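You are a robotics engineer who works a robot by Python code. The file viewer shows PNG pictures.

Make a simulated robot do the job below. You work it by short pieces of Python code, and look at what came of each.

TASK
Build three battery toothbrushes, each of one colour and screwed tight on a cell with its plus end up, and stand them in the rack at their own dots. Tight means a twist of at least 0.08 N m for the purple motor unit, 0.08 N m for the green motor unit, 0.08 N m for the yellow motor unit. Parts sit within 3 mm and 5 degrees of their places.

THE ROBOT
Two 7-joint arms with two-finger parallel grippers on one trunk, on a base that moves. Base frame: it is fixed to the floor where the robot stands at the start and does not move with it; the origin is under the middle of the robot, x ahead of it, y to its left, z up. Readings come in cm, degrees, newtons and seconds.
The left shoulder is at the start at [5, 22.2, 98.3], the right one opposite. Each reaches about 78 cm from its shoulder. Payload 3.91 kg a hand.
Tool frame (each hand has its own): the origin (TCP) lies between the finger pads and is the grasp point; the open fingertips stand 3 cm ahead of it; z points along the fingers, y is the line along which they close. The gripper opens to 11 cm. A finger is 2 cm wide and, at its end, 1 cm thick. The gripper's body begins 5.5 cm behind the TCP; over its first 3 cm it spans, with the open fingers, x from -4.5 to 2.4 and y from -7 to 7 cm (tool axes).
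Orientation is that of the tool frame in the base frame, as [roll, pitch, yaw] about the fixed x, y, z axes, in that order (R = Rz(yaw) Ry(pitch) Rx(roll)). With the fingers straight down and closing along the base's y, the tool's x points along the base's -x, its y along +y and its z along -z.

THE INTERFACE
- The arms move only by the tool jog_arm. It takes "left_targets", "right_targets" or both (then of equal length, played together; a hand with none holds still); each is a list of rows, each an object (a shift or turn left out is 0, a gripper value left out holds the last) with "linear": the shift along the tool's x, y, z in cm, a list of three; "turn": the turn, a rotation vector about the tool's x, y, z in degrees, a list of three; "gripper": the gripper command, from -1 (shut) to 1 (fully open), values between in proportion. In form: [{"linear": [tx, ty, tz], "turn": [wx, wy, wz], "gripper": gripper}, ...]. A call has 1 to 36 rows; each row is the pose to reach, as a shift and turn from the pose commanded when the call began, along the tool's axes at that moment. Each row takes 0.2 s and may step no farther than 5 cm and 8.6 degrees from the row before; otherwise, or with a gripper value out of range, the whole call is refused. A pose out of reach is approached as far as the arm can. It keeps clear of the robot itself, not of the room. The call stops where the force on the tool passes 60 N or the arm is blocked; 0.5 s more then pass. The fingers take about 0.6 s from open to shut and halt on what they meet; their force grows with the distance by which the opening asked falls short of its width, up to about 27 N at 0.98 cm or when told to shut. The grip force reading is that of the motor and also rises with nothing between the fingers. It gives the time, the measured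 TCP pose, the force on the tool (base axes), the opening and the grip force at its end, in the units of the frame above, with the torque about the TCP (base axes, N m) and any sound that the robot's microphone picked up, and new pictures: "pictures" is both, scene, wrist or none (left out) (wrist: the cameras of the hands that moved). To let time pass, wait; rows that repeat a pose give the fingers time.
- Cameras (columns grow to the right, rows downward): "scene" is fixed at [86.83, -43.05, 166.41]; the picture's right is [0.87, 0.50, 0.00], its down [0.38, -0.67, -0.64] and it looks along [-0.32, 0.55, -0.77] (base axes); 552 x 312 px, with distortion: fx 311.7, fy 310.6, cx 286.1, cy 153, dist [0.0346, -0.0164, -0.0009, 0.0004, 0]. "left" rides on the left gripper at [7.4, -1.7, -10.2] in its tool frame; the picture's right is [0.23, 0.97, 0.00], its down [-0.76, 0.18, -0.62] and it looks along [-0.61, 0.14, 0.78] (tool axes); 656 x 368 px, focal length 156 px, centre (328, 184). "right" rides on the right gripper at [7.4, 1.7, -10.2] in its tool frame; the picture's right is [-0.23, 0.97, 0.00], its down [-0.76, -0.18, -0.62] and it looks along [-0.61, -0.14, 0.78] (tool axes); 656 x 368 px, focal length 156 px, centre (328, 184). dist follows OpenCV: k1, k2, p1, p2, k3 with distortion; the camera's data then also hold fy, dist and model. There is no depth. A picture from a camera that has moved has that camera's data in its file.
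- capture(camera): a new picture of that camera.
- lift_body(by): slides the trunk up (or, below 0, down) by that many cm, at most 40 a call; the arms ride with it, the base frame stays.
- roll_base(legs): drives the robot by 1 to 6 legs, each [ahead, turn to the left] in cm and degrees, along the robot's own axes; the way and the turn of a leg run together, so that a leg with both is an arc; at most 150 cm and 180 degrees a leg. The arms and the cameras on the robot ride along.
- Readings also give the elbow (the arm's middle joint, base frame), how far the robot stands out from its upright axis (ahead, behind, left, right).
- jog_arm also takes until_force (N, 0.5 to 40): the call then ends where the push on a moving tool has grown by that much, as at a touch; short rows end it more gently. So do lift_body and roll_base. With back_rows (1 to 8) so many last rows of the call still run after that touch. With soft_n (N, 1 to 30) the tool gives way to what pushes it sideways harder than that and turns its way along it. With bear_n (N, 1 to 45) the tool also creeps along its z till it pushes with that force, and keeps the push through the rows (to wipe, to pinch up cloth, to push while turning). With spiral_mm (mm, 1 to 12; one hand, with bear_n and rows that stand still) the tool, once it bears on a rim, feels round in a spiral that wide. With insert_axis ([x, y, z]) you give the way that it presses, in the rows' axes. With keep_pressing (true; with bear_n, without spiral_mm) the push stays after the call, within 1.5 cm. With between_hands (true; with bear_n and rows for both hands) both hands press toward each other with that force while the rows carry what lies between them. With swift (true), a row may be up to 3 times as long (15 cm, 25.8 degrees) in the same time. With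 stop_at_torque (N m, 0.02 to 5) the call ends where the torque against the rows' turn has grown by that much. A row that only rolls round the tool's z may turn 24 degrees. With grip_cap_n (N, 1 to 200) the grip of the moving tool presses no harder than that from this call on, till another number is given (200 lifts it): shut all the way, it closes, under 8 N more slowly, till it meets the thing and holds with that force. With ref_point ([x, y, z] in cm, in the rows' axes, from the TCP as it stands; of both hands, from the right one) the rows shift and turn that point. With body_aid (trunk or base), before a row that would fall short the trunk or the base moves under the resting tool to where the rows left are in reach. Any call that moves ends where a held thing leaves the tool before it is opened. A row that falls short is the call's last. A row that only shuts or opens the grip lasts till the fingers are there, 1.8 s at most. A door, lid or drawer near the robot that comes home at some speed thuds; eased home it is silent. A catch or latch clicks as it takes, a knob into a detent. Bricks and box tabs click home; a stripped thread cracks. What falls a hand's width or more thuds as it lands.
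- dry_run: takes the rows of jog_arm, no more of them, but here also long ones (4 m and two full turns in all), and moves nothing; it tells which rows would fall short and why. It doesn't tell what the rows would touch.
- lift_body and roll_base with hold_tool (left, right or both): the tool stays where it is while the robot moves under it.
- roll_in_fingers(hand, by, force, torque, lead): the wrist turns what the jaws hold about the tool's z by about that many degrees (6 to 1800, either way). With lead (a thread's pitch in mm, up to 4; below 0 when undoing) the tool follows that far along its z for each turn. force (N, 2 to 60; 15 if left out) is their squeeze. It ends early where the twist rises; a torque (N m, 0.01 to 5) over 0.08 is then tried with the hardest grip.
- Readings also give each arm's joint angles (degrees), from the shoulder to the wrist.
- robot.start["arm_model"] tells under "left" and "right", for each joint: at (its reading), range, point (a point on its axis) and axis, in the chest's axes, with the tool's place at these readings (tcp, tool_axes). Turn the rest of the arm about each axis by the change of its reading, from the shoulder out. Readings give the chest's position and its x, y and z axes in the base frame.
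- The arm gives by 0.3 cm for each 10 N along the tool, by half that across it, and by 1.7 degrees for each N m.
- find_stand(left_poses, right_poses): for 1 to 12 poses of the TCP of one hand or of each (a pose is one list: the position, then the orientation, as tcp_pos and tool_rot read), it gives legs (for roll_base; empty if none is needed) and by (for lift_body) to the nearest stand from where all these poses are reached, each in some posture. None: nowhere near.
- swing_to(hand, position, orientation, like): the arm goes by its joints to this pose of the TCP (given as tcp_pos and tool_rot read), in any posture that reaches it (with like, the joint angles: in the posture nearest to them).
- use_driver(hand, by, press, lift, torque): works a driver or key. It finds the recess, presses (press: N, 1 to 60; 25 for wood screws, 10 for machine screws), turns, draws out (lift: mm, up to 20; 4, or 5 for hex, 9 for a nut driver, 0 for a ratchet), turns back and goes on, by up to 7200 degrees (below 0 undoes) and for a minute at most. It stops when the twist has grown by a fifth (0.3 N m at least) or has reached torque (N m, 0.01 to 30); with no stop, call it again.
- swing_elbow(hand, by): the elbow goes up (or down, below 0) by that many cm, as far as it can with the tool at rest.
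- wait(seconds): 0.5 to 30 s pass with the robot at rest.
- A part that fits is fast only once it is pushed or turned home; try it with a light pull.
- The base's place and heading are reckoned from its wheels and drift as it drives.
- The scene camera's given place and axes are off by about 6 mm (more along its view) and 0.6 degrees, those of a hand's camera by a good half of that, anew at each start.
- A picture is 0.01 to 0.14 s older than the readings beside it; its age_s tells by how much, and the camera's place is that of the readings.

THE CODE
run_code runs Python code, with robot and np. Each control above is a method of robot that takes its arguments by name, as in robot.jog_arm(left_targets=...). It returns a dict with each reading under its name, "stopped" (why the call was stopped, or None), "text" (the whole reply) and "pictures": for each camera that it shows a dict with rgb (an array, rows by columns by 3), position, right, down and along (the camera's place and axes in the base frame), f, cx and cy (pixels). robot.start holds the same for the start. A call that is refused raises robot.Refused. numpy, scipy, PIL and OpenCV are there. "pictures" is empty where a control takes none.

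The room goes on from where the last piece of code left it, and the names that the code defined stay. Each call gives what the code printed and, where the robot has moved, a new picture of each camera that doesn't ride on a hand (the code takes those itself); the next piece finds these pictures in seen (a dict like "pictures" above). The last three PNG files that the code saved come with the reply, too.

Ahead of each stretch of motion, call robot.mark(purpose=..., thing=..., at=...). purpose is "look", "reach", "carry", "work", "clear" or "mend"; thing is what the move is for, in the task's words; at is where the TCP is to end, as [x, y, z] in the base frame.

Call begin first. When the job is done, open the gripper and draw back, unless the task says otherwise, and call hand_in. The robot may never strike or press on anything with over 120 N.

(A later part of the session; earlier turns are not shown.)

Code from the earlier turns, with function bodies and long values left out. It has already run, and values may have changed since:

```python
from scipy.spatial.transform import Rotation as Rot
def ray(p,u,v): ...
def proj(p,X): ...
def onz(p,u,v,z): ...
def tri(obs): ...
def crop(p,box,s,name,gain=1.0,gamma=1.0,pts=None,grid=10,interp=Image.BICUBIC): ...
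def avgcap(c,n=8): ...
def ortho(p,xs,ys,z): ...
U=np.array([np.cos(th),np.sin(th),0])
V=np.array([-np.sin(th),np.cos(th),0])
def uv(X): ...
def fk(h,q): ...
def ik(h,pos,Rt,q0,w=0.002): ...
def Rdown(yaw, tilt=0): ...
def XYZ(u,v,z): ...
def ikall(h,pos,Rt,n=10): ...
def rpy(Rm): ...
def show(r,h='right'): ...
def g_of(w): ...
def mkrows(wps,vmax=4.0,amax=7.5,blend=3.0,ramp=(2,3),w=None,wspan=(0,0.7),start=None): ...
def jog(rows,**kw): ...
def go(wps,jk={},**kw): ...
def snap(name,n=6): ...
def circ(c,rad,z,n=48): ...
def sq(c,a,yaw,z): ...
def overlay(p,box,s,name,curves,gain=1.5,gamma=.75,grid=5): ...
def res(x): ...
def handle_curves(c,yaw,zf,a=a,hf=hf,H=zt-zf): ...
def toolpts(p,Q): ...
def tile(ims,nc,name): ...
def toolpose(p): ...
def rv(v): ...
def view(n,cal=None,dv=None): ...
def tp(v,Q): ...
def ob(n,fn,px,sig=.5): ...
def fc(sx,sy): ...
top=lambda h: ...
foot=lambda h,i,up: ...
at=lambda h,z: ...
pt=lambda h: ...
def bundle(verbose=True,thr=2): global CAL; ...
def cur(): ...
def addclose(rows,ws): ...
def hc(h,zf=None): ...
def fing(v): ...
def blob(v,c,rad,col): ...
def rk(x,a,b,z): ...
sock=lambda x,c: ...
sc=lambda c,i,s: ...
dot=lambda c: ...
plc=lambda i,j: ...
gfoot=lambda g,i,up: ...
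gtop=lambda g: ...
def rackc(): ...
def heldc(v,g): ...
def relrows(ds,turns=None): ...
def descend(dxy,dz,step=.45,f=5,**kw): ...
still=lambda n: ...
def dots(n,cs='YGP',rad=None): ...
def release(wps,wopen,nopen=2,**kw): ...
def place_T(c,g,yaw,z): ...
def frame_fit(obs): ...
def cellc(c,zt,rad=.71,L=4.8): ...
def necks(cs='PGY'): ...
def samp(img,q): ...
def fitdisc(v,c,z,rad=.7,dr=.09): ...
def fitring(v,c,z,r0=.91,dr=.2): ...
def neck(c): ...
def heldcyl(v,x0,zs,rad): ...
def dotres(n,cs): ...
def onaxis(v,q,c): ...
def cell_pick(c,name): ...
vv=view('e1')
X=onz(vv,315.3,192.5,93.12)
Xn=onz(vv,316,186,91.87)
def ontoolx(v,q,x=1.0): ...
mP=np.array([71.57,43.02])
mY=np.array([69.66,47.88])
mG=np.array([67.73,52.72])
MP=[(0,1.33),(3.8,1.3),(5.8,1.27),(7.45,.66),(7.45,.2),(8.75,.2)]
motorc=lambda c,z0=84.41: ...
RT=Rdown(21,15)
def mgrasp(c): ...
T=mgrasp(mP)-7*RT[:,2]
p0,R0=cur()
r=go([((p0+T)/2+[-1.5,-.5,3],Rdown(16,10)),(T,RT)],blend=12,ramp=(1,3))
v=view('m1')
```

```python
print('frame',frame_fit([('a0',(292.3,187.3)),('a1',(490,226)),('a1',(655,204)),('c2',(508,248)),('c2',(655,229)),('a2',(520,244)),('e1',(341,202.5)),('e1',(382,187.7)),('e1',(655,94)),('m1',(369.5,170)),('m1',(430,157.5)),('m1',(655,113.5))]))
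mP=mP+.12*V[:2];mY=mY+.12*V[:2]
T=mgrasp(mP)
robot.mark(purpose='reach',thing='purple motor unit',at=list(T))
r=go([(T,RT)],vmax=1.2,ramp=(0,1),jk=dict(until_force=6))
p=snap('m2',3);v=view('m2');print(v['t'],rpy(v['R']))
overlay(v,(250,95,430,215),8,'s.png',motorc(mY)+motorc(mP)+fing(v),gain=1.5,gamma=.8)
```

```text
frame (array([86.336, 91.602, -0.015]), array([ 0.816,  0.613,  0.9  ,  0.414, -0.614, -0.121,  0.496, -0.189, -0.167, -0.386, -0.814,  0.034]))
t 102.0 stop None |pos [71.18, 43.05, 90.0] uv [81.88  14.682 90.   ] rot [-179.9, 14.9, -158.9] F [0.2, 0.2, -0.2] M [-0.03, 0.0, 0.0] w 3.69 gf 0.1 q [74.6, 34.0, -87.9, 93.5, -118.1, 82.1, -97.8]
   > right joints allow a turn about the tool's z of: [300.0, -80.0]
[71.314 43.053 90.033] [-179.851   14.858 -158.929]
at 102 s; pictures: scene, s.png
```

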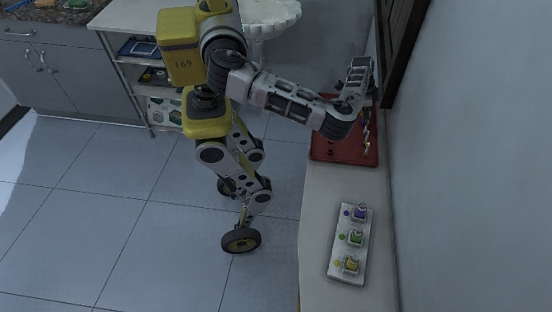

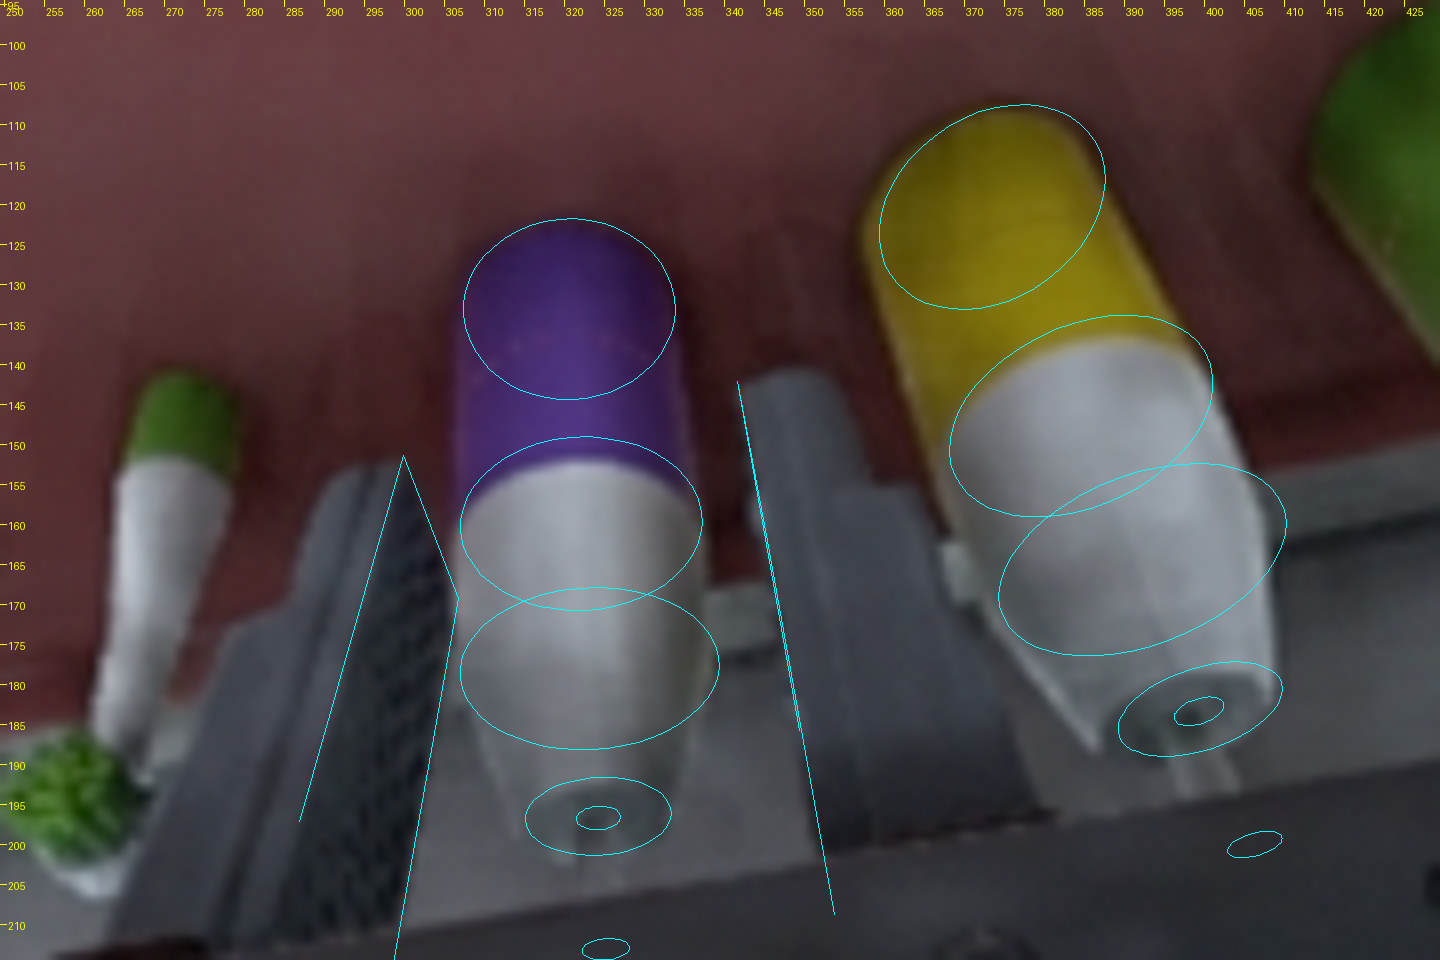

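```python
r=jog([{'linear':[0,0,0],'gripper':g_of(2.9)},{'linear':[0,0,0],'gripper':-1}])
p=snap('m3');v=view('m3');print(v['t'],rpy(v['R']))
MP=[(0,1.35),(4.1,1.35),(5.8,1.27),(7.45,.66),(7.45,.2),(8.75,.2)]
# the unit in the tool frame: bottom centre and axis
def inhand(v,c,z0=84.41):
    b=v['R'].T@(np.r_[c[:2],z0]-v['t']);ax=v['R'].T@np.array([0,0,1.]);ax[1]=0;ax/=np.linalg.norm(ax);b[1]=0;return b,ax
def heldprof(v,b,ax,prof):
    e1=np.cross([0,1,0],ax);t=np.linspace(0,2*np.pi,48)[:,None]
    return [tp(v,b+ax*z+rr*(np.cos(t)*e1+np.sin(t)*np.array([0,1,0]))) for z,rr in prof]
b,ax=inhand(v,mP);print(b,ax)
overlay(v,(285,110,365,215),12,'s.png',heldprof(v,b,ax,MP),gain=1.7,gamma=.75)
```

```text
t 103.0 stop None |pos [71.17, 43.04, 90.02] uv [81.867 14.676 90.02 ] rot [-179.9, 14.9, -158.9] F [0.2, -0.1, 0.8] M [-0.01, -0.02, -0.02] w 2.6 gf 26.3 q [74.6, 34.0, -87.9, 93.6, -118.0, 82.1, -97.8]
   > right joints allow a turn about the tool's z of: [300.0, -80.0]
[71.303 43.045 90.047] [-179.852   14.857 -158.92 ]
[1.213 0.    5.511] [-0.256  0.    -0.967]
at 103 s; pictures: scene, s.png
```

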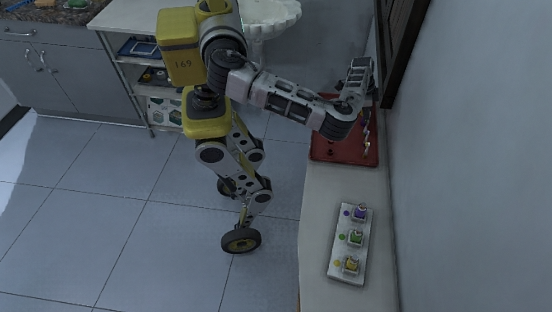

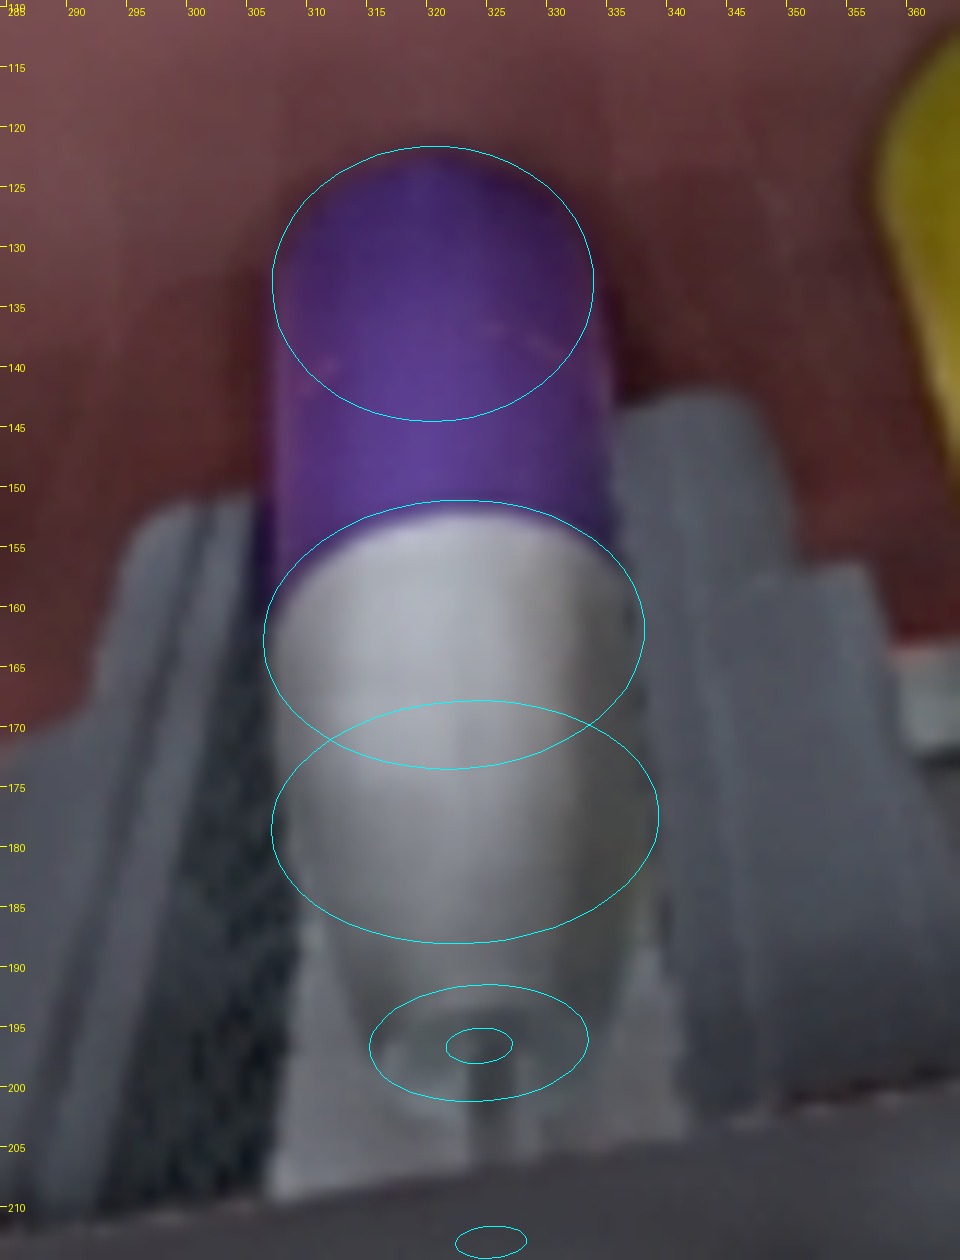

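```python
b=b+[-.06,0,.01]
def Rhold(ax,yaw): return Rdown(yaw,np.degrees(np.arctan2(-ax[0],-ax[2])))
RP=Rhold(ax,15);print(RP@ax)
T=np.r_[neck('P')[:2],93.3]-RP@b;p0,R0=cur()
robot.mark(purpose='carry',thing='purple motor unit',at=list(T))
r=go([(p0+[0,0,2.5],R0),(p0-2.5*U+[0,0,10],R0),(T+[-.8,1,2.2],RP),(T,RP)],blend=3)
p=snap('n1');v=view('n1');print(v['t'],rpy(v['R']),r['right_elbow'])
overlay(v,(285,85,365,215),10,'s.png',necks('P')+heldprof(v,b,ax,MP),gain=1.5,gamma=.8)
crop(v,(285,85,365,215),10,'r.png',gain=1.5,gamma=.8,grid=5)
d=dotres('n1','YGP')
print('tip',tp(v,b),v['R']@ax,neck('P'))
```

```text
[-0. -0.  1.]
t 106.4 stop None |pos [83.79, 5.82, 98.82] uv [ 80.31  -24.594  98.82 ] rot [179.8, 15.0, -164.9] F [0.2, -1.0, -0.1] M [0.04, -0.02, 0.02] w 2.6 gf 26.6 q [74.9, 99.7, -79.3, 108.8, -97.9, 73.0, -142.6]
   > right joints allow a turn about the tool's z of: [310.0, -30.0]
[83.815  5.839 98.781] [ 179.775   14.965 -164.936] [59.28, -16.41, 119.12]
dot Y [ 0.07 -0.15]
dot G [ 0.08 -0.07]
dot P [ 0.08 -0.  ]
tip [[84.11   5.941 93.15 ]] [-0.001 -0.004  1.   ] [84.198  5.981 91.34 ]
at 106 s; pictures: scene, s.png, r.png
```

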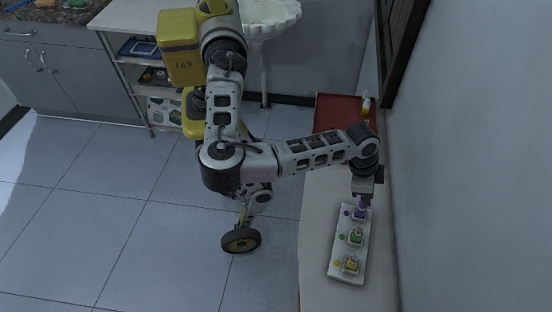

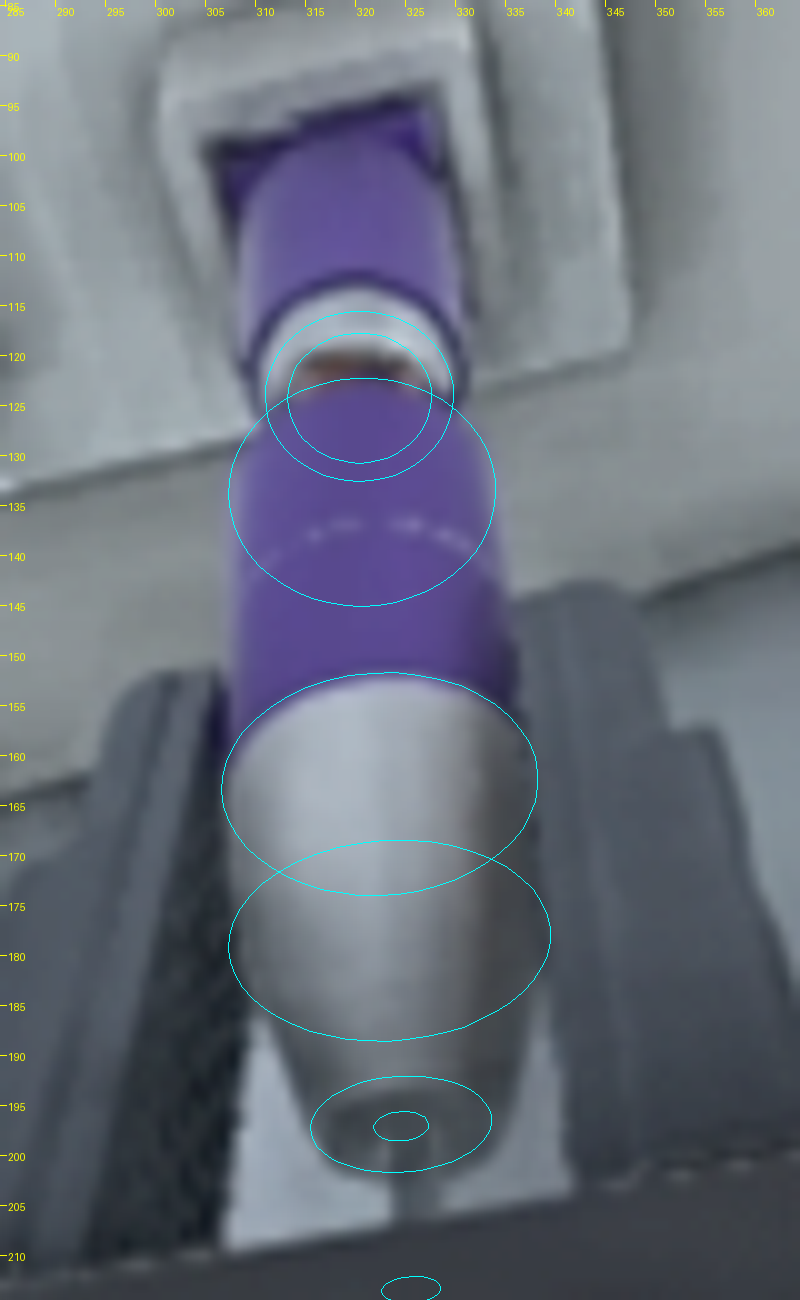

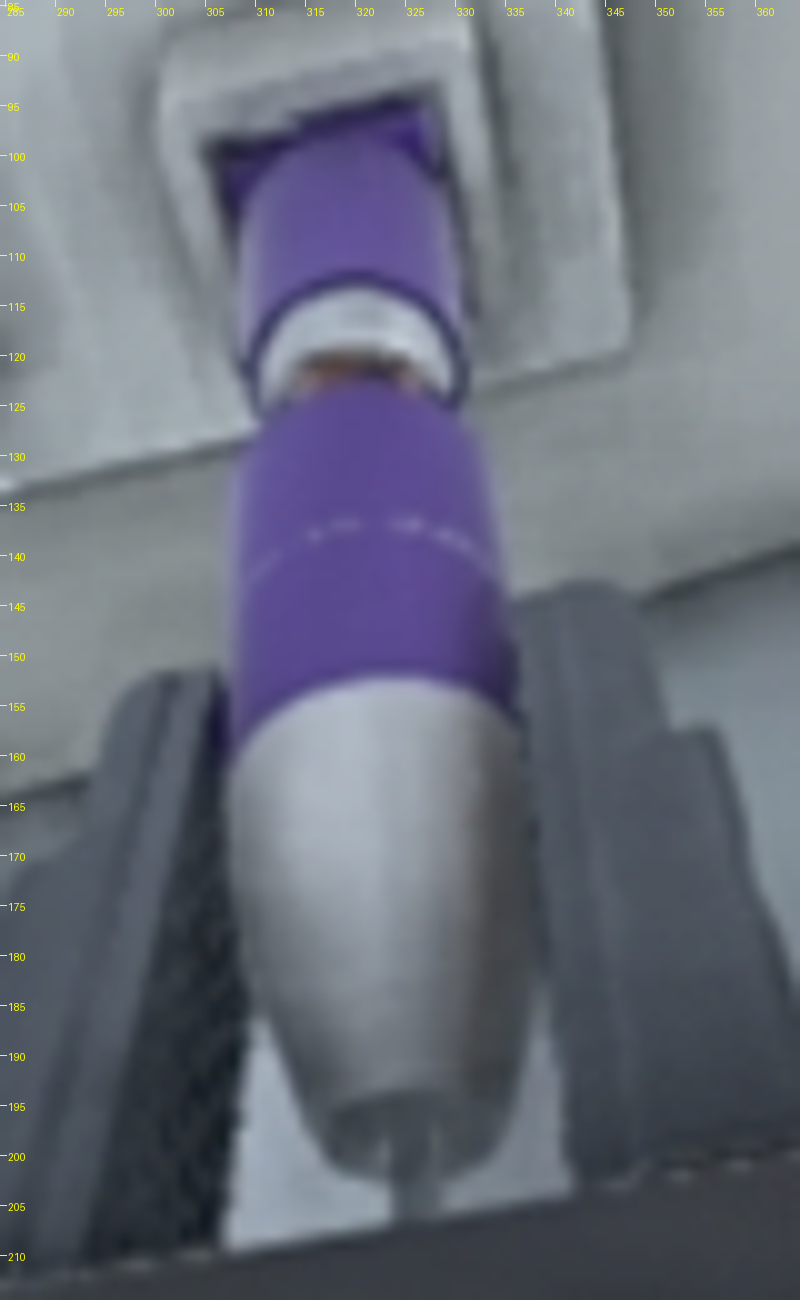

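```python
robot.mark(purpose='carry',thing='purple motor unit',at=[84.0,5.9,96.6])
r=descend((.17,.05),2.8,step=.35,f=5)
p=snap('n2');v=view('n2');print(v['t'],rpy(v['R']))
overlay(v,(285,85,365,215),10,'s.png',necks('P')+heldprof(v,b,ax,MP),gain=1.5,gamma=.8)
crop(v,(285,85,365,215),10,'r.png',gain=1.5,gamma=.8,grid=5)
print('tip',tp(v,b),v['R']@ax,neck('P'))
```

```text
t 108.1 stop stopped in row 6 (right hand): the force on the tool changed by as much as was asked; the commanded pose now lies on the row's line, as far along as the tool got |pos [84.12, 5.95, 97.47] uv [ 80.665 -24.591  97.47 ] rot [179.8, 15.0, -164.9] F [-0.2, -0.4, 0.0] M [-0.02, 0.01, 0.03] w 2.6 gf 26.6 q [73.7, 98.9, -80.2, 107.8, -98.5, 71.0, -142.5]
   > right joints allow a turn about the tool's z of: [310.0, -30.0]
   > stopped in row 6 (right hand): the force on the tool changed by as much as was asked; the commanded pose now lies on the row's line, as far along as the tool got
[84.124  5.99  97.527] [ 179.799   14.991 -164.887]
tip [[84.422  6.09  91.896]] [-0.001 -0.004  1.   ] [84.198  5.981 91.34 ]
at 108 s; pictures: scene, s.png, r.png
```

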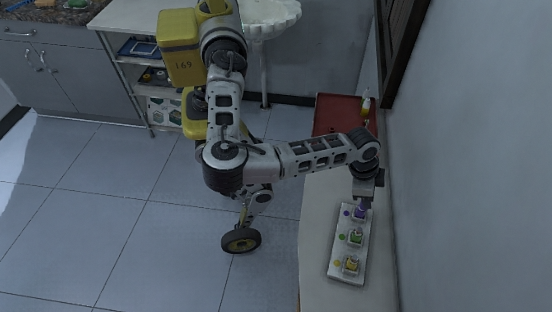

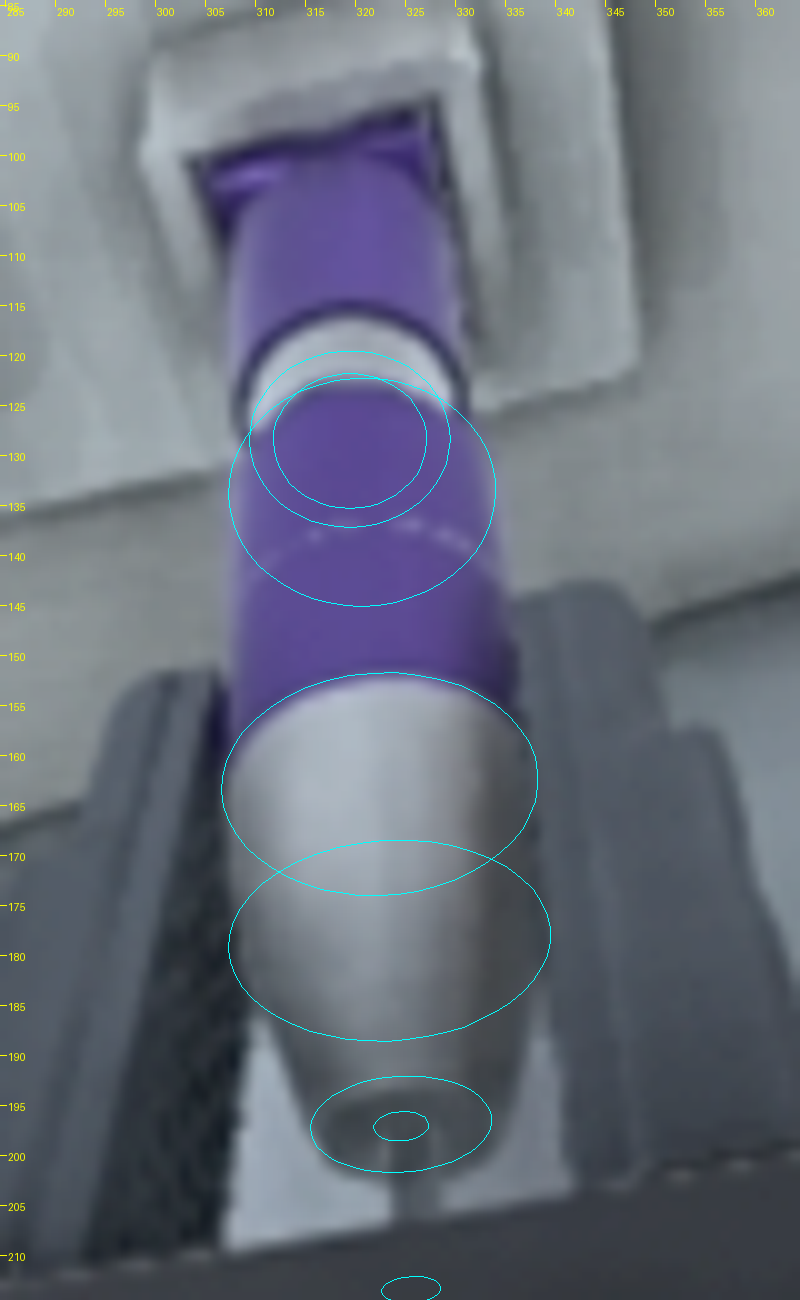

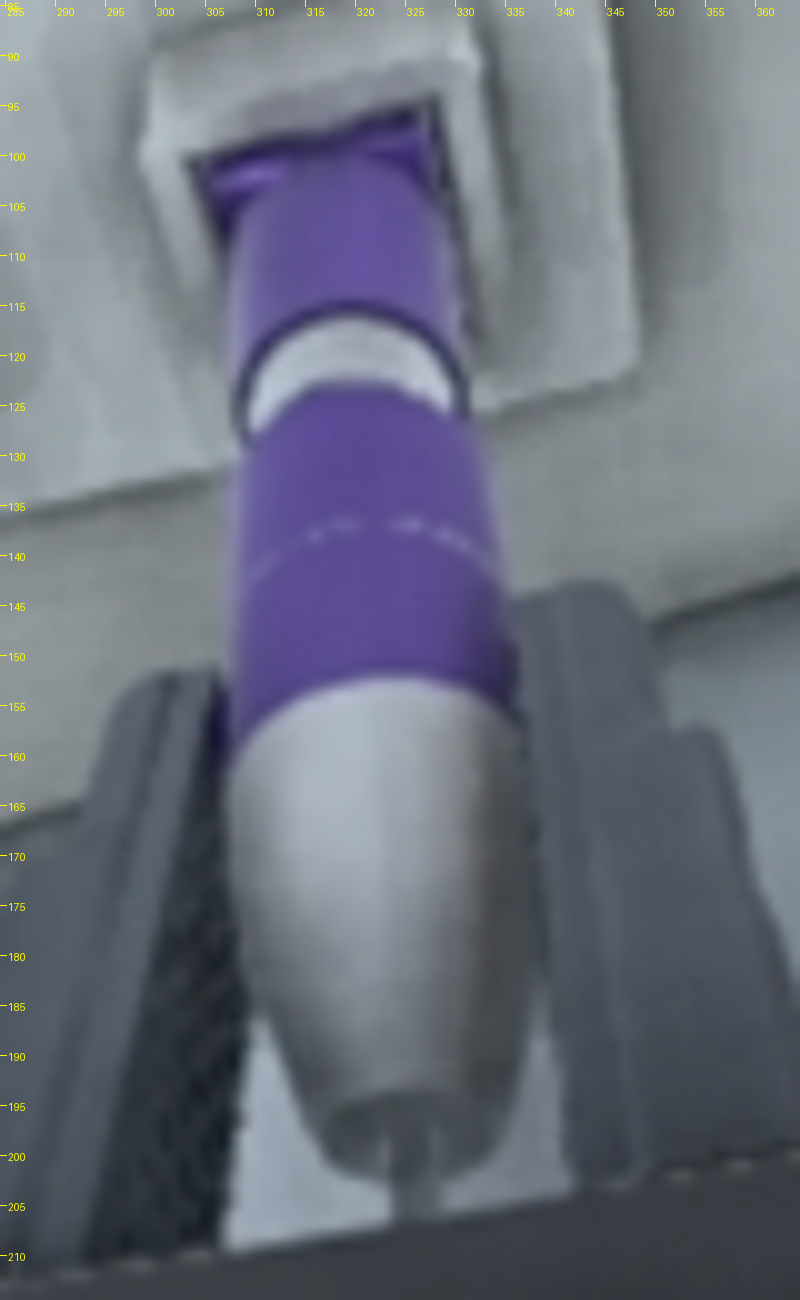

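```python
d=dotres('n2','YGP')
r=descend((-.15,-.08),1.5,step=.25,f=5)
p=snap('n3');v=view('n3');print(v['t'],rpy(v['R']))
overlay(v,(285,85,365,215),10,'s.png',necks('P')+heldprof(v,b,ax,MP),gain=1.5,gamma=.8)
d=dotres('n3','GP')
print('tip',tp(v,b),v['R']@ax,neck('P'))
```

```text
dot Y [ 0.03 -0.  ]
dot G [0.03 0.02]
dot P [0.03 0.04]
t 109.2 stop stopped in row 3 (right hand): the force on the tool changed by as much as was asked; the commanded pose now lies on the row's line, as far along as the tool got |pos [84.0, 5.96, 97.41] uv [ 80.557 -24.539  97.41 ] rot [179.8, 15.0, -164.9] F [0.3, 0.6, -1.2] M [-0.02, 0.01, -0.03] w 2.6 gf 26.6 q [73.4, 99.2, -80.1, 108.3, -98.6, 70.8, -142.3]
   > right joints allow a turn about the tool's z of: [310.0, -30.0]
   > stopped in row 3 (right hand): the force on the tool changed by as much as was asked; the commanded pose now lies on the row's line, as far along as the tool got
[83.973  5.971 97.432] [ 179.81    15.024 -164.845]
dot G [0.07 0.07]
dot P [0.07 0.1 ]
tip [[84.274  6.072 91.802]] [-0.002 -0.004  1.   ] [84.198  5.981 91.34 ]
at 109 s; pictures: scene, s.png
```

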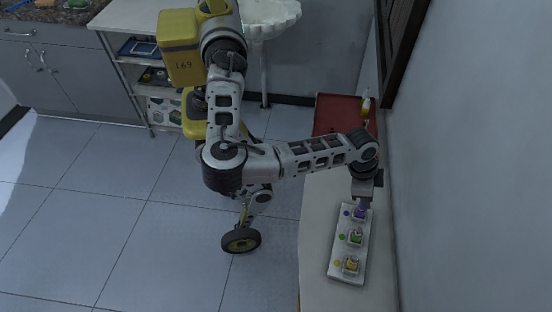

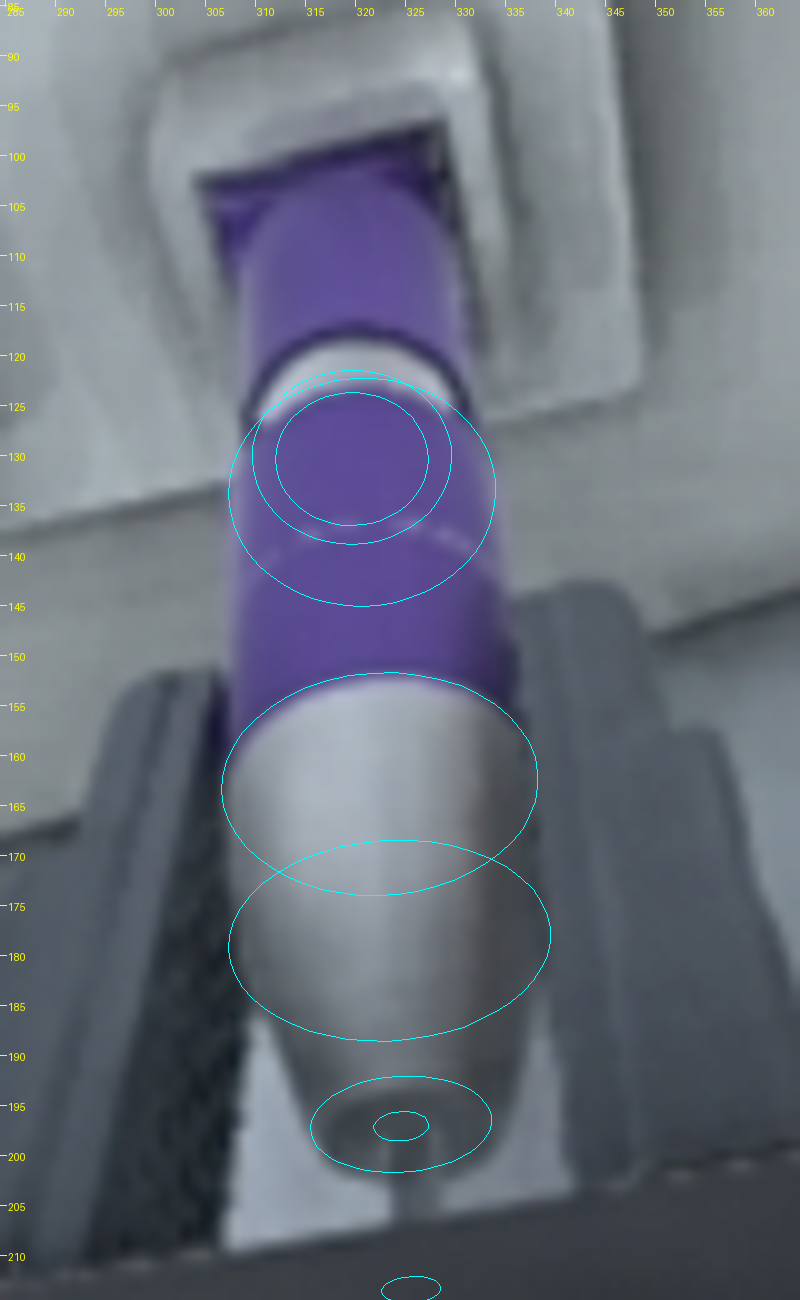

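```python
r=jog(still(3),bear_n=9,spiral_mm=2.5,insert_axis=[float(x) for x in -ax])
p=snap('n4');v=view('n4');print(v['t'],rpy(v['R']))
overlay(v,(285,85,365,215),10,'s.png',necks('P')+heldprof(v,b,ax,MP),gain=1.5,gamma=.8)
crop(v,(285,85,365,215),10,'r.png',gain=1.5,gamma=.8,grid=5)
d=dotres('n4','GP')
print('tip',tp(v,b),v['R']@ax,neck('P'))
```

```text
t 126.4 stop None |pos [83.66, 5.87, 96.89] uv [ 80.207 -24.501  96.89 ] rot [-179.9, 15.6, -165.7] F [0.4, -1.6, 8.8] M [-0.05, -0.08, 0.02] w 2.6 gf 26.6 q [68.2, 99.6, -76.9, 109.2, -99.5, 68.8, -140.1]
   > right joints allow a turn about the tool's z of: [310.0, -30.0]
   > the right tool went since the first touch: [-0.13, 0.01, -0.02]
[83.725  5.871 96.916] [-179.831   15.597 -165.689]
dot G [ 0.05 -0.02]
dot P [0.06 0.02]
tip [[84.091  5.948 91.288]] [-0.013 -0.     1.   ] [84.198  5.981 91.34 ]
at 126 s; pictures: scene, s.png, r.png
```

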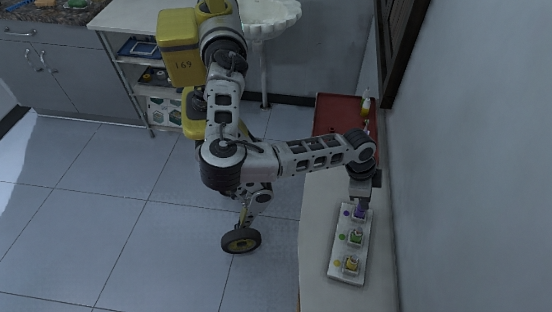

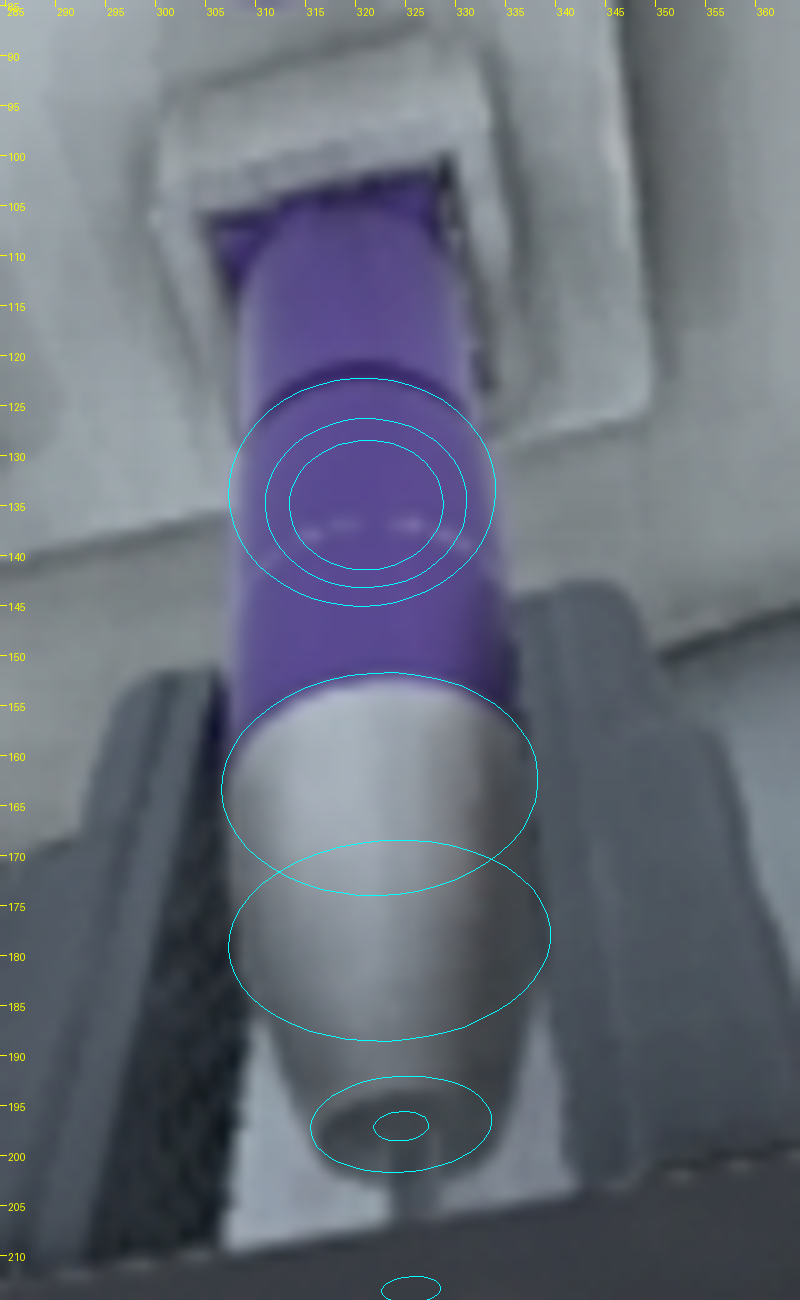

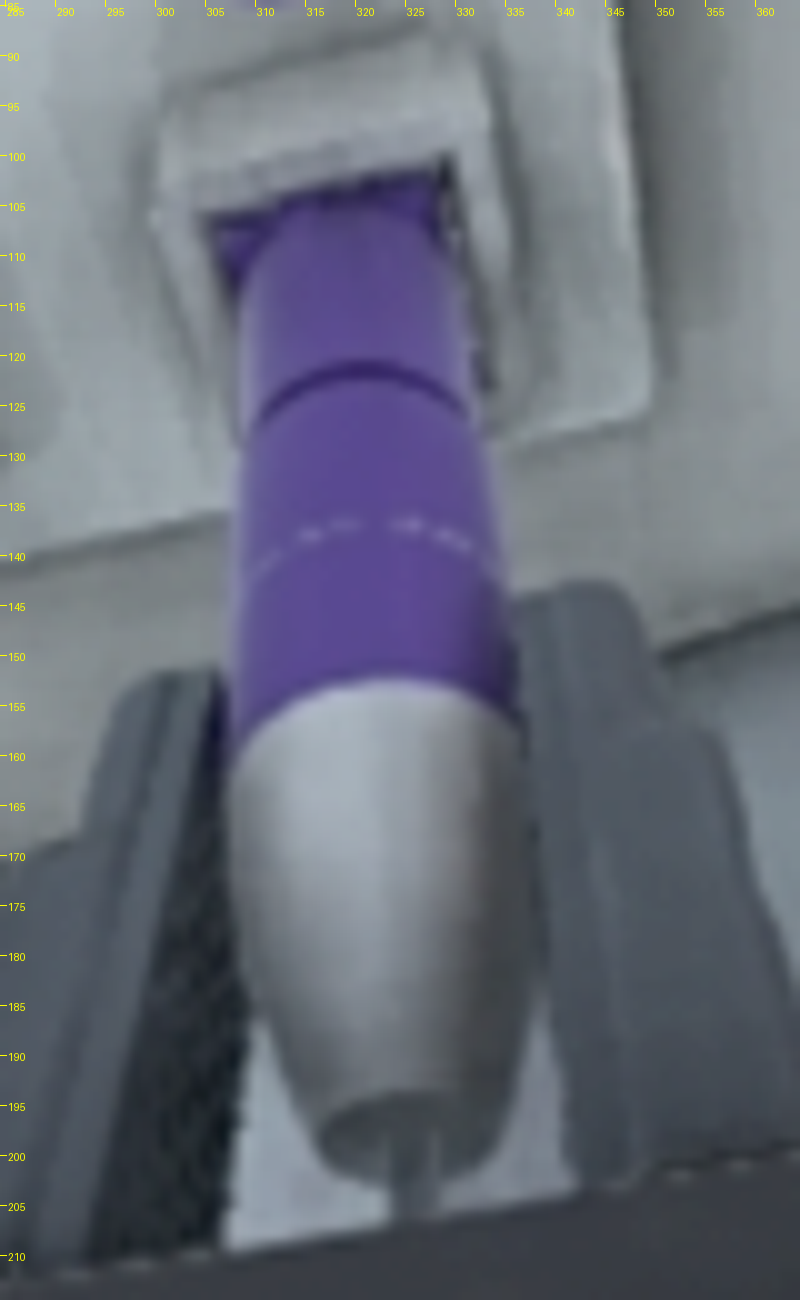

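```python
def turnrows(deg,step=7.5,dxy=(0,0),level=True):
    _,R0=cur();n=int(np.ceil(abs(deg)/step));rows=[]
    a=R0@ax;fix=np.cross(a,[0,0,1.]) if level else np.zeros(3)
    for i in range(n):
        f=min(1,(i+1)/2)
        Rn=Rot.from_euler('z',-deg*(i+1)/n,degrees=True).as_matrix()@Rot.from_rotvec(fix*f).as_matrix()@R0
        rows.append({'linear':[float(x) for x in R0.T@np.r_[np.array(dxy)*f,0]],'turn':[float(x) for x in np.degrees(Rot.from_matrix(R0.T@Rn).as_rotvec())]})
    return rows
rows=turnrows(90,dxy=(.1,0))
print(robot.dry_run(right_targets=rows)['text'])
robot.mark(purpose='work',thing='purple motor unit',at=[84.1,6.3,96.7])
fl=lambda a:[float(x) for x in a]
r=jog(rows,bear_n=11,insert_axis=fl(-ax),ref_point=fl(b),stop_at_torque=.15)
p=snap('n5');v=view('n5');print(v['t'],rpy(v['R']))
overlay(v,(285,85,365,215),10,'s.png',heldprof(v,b,ax,MP),gain=1.5,gamma=.8)
crop(v,(0,0,656,368),2,'l.png',gain=1.2,gamma=0.9,grid=50)
print('tip',tp(v,b),v['R']@ax,neck('P'))
```

```text
every row is in reach
t 129.2 stop None |pos [84.07, 6.25, 96.86] uv [ 80.726 -24.293  96.86 ] rot [-179.7, 14.5, 105.4] F [0.4, -1.4, 11.2] M [-0.18, -0.08, 0.01] w 2.6 gf 27.2 q [66.5, 84.8, -70.3, 98.2, -103.6, 96.2, -50.9]
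   > right joints allow a turn about the tool's z of: [220.0, -120.0]
[84.13   6.096 96.903] [-179.727   14.513  105.396]
tip [[84.175  5.831 91.27 ]] [ 0.006 -0.005  1.   ] [84.198  5.981 91.34 ]
at 129 s; pictures: scene, s.png, l.png
```

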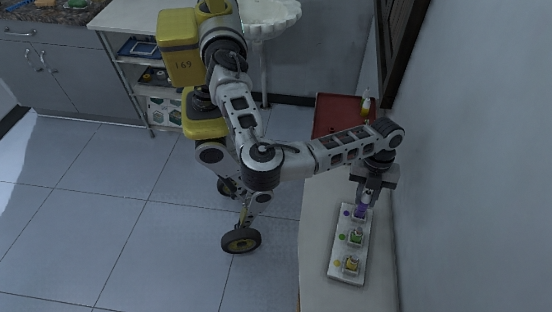

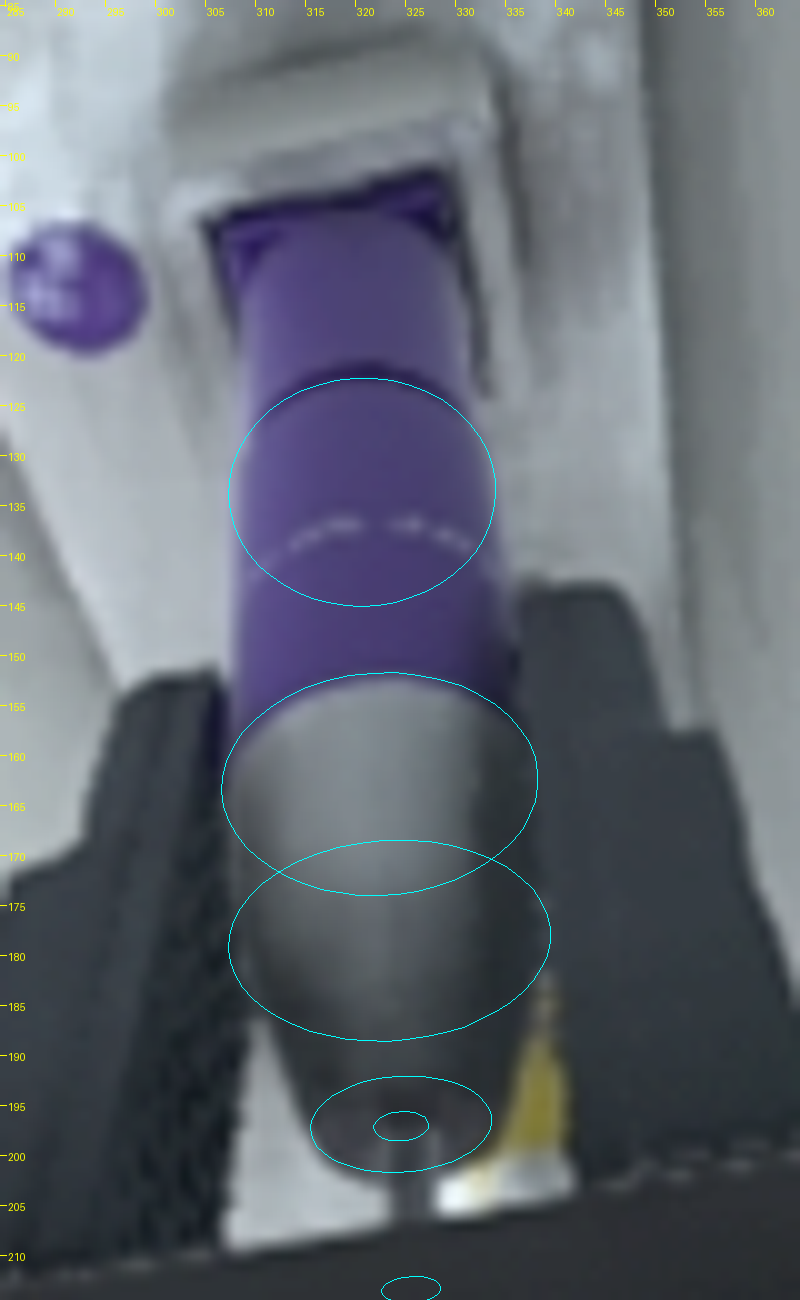

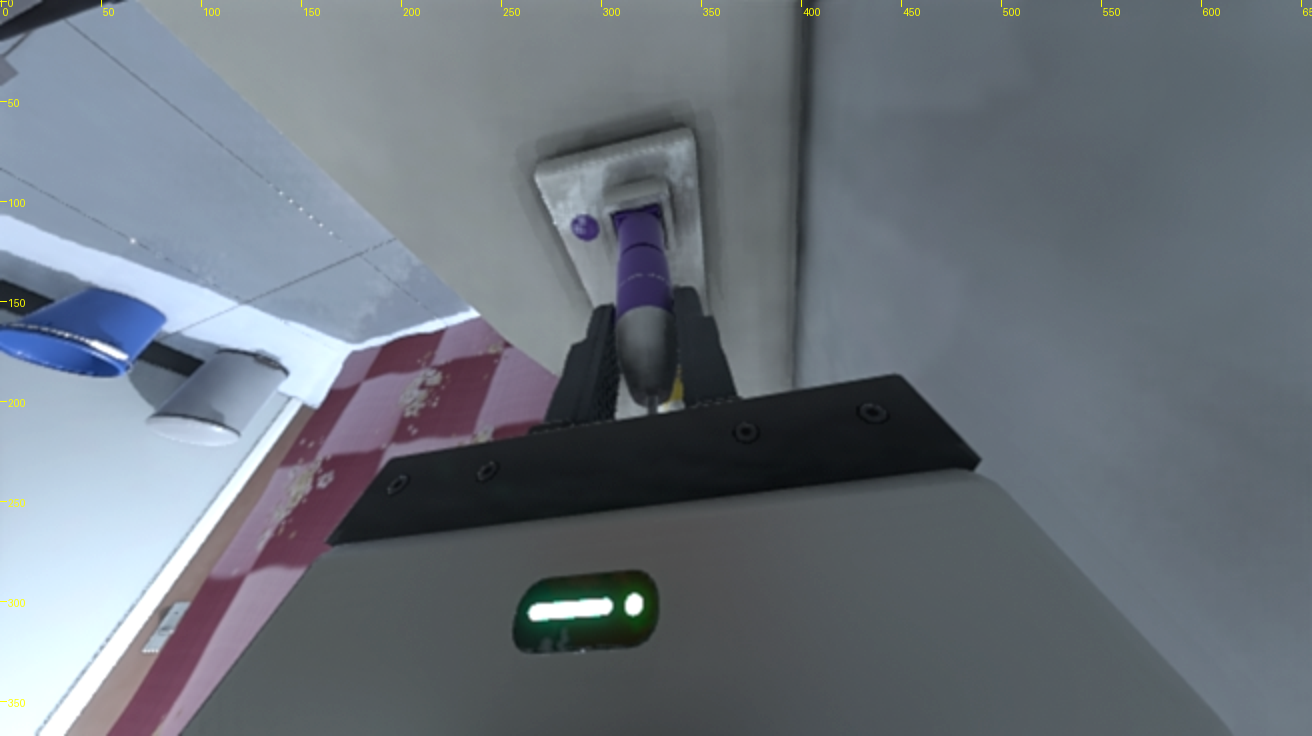

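```python
def back_rows(c,ztcp,yaw1,wopen=3.7):
    p0,R0=cur();zt=R0[:,2]
    yaw0=np.degrees(np.arctan2(-R0[0,1],R0[1,1]));tilt0=np.degrees(np.arccos(-zt[2]))
    Rs0=Rdown(yaw0,tilt0);off=Rot.from_matrix(R0@Rs0.T).as_rotvec()
    c0=p0+1.5*zt;c1=np.r_[c[:2],ztcp-1.5]
    n=int(np.ceil(np.hypot(yaw1-yaw0,tilt0)/7.6))
    rows=[{'linear':[0,0,0],'gripper':g_of(wopen)} for i in range(2)]
    for i in range(n):
        f=(i+1)/n;Rn=Rot.from_rotvec(off*(1-f)).as_matrix()@Rdown(yaw0+(yaw1-yaw0)*f,tilt0*(1-f))
        pn=c0+(c1-c0)*min(1,2*f)-1.5*Rn[:,2]
        rows.append({'linear':fl(R0.T@(pn-p0)),'turn':fl(np.degrees(Rot.from_matrix(R0.T@Rn).as_rotvec()))})
    return rows
robot.mark(purpose='work',thing='purple motor unit',at=[84.2,6.0,96.7])
r=jog(back_rows(neck('P'),96.9,15))
p=snap('n6');v=view('n6');print(v['t'],rpy(v['R']))
d=dotres('n6','GP')
overlay(v,(285,95,365,215),10,'s.png',motorc(neck('P')[:2]+d-[.05,0],91.27)+fing(v),gain=1.5,gamma=.8)
crop(v,(285,95,365,215),10,'r.png',gain=1.5,gamma=.8,grid=5)
```

```text
t 133.5 stop None |pos [84.03, 6.03, 96.25] uv [ 80.61  -24.484  96.25 ] rot [180.0, -0.3, -165.0] F [-0.1, 0.4, 0.2] M [-0.04, 0.02, 0.02] w 3.66 gf 0.0 q [62.2, 90.2, -67.6, 95.4, -90.1, 84.9, -148.2]
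   > right joints allow a turn about the tool's z of: [320.0, -20.0]
[84.036  6.089 96.287] [ 179.973   -0.357 -164.981]
dot G [-0.    0.02]
dot P [-0.03 -0.  ]
at 134 s; pictures: scene, s.png, r.png
```

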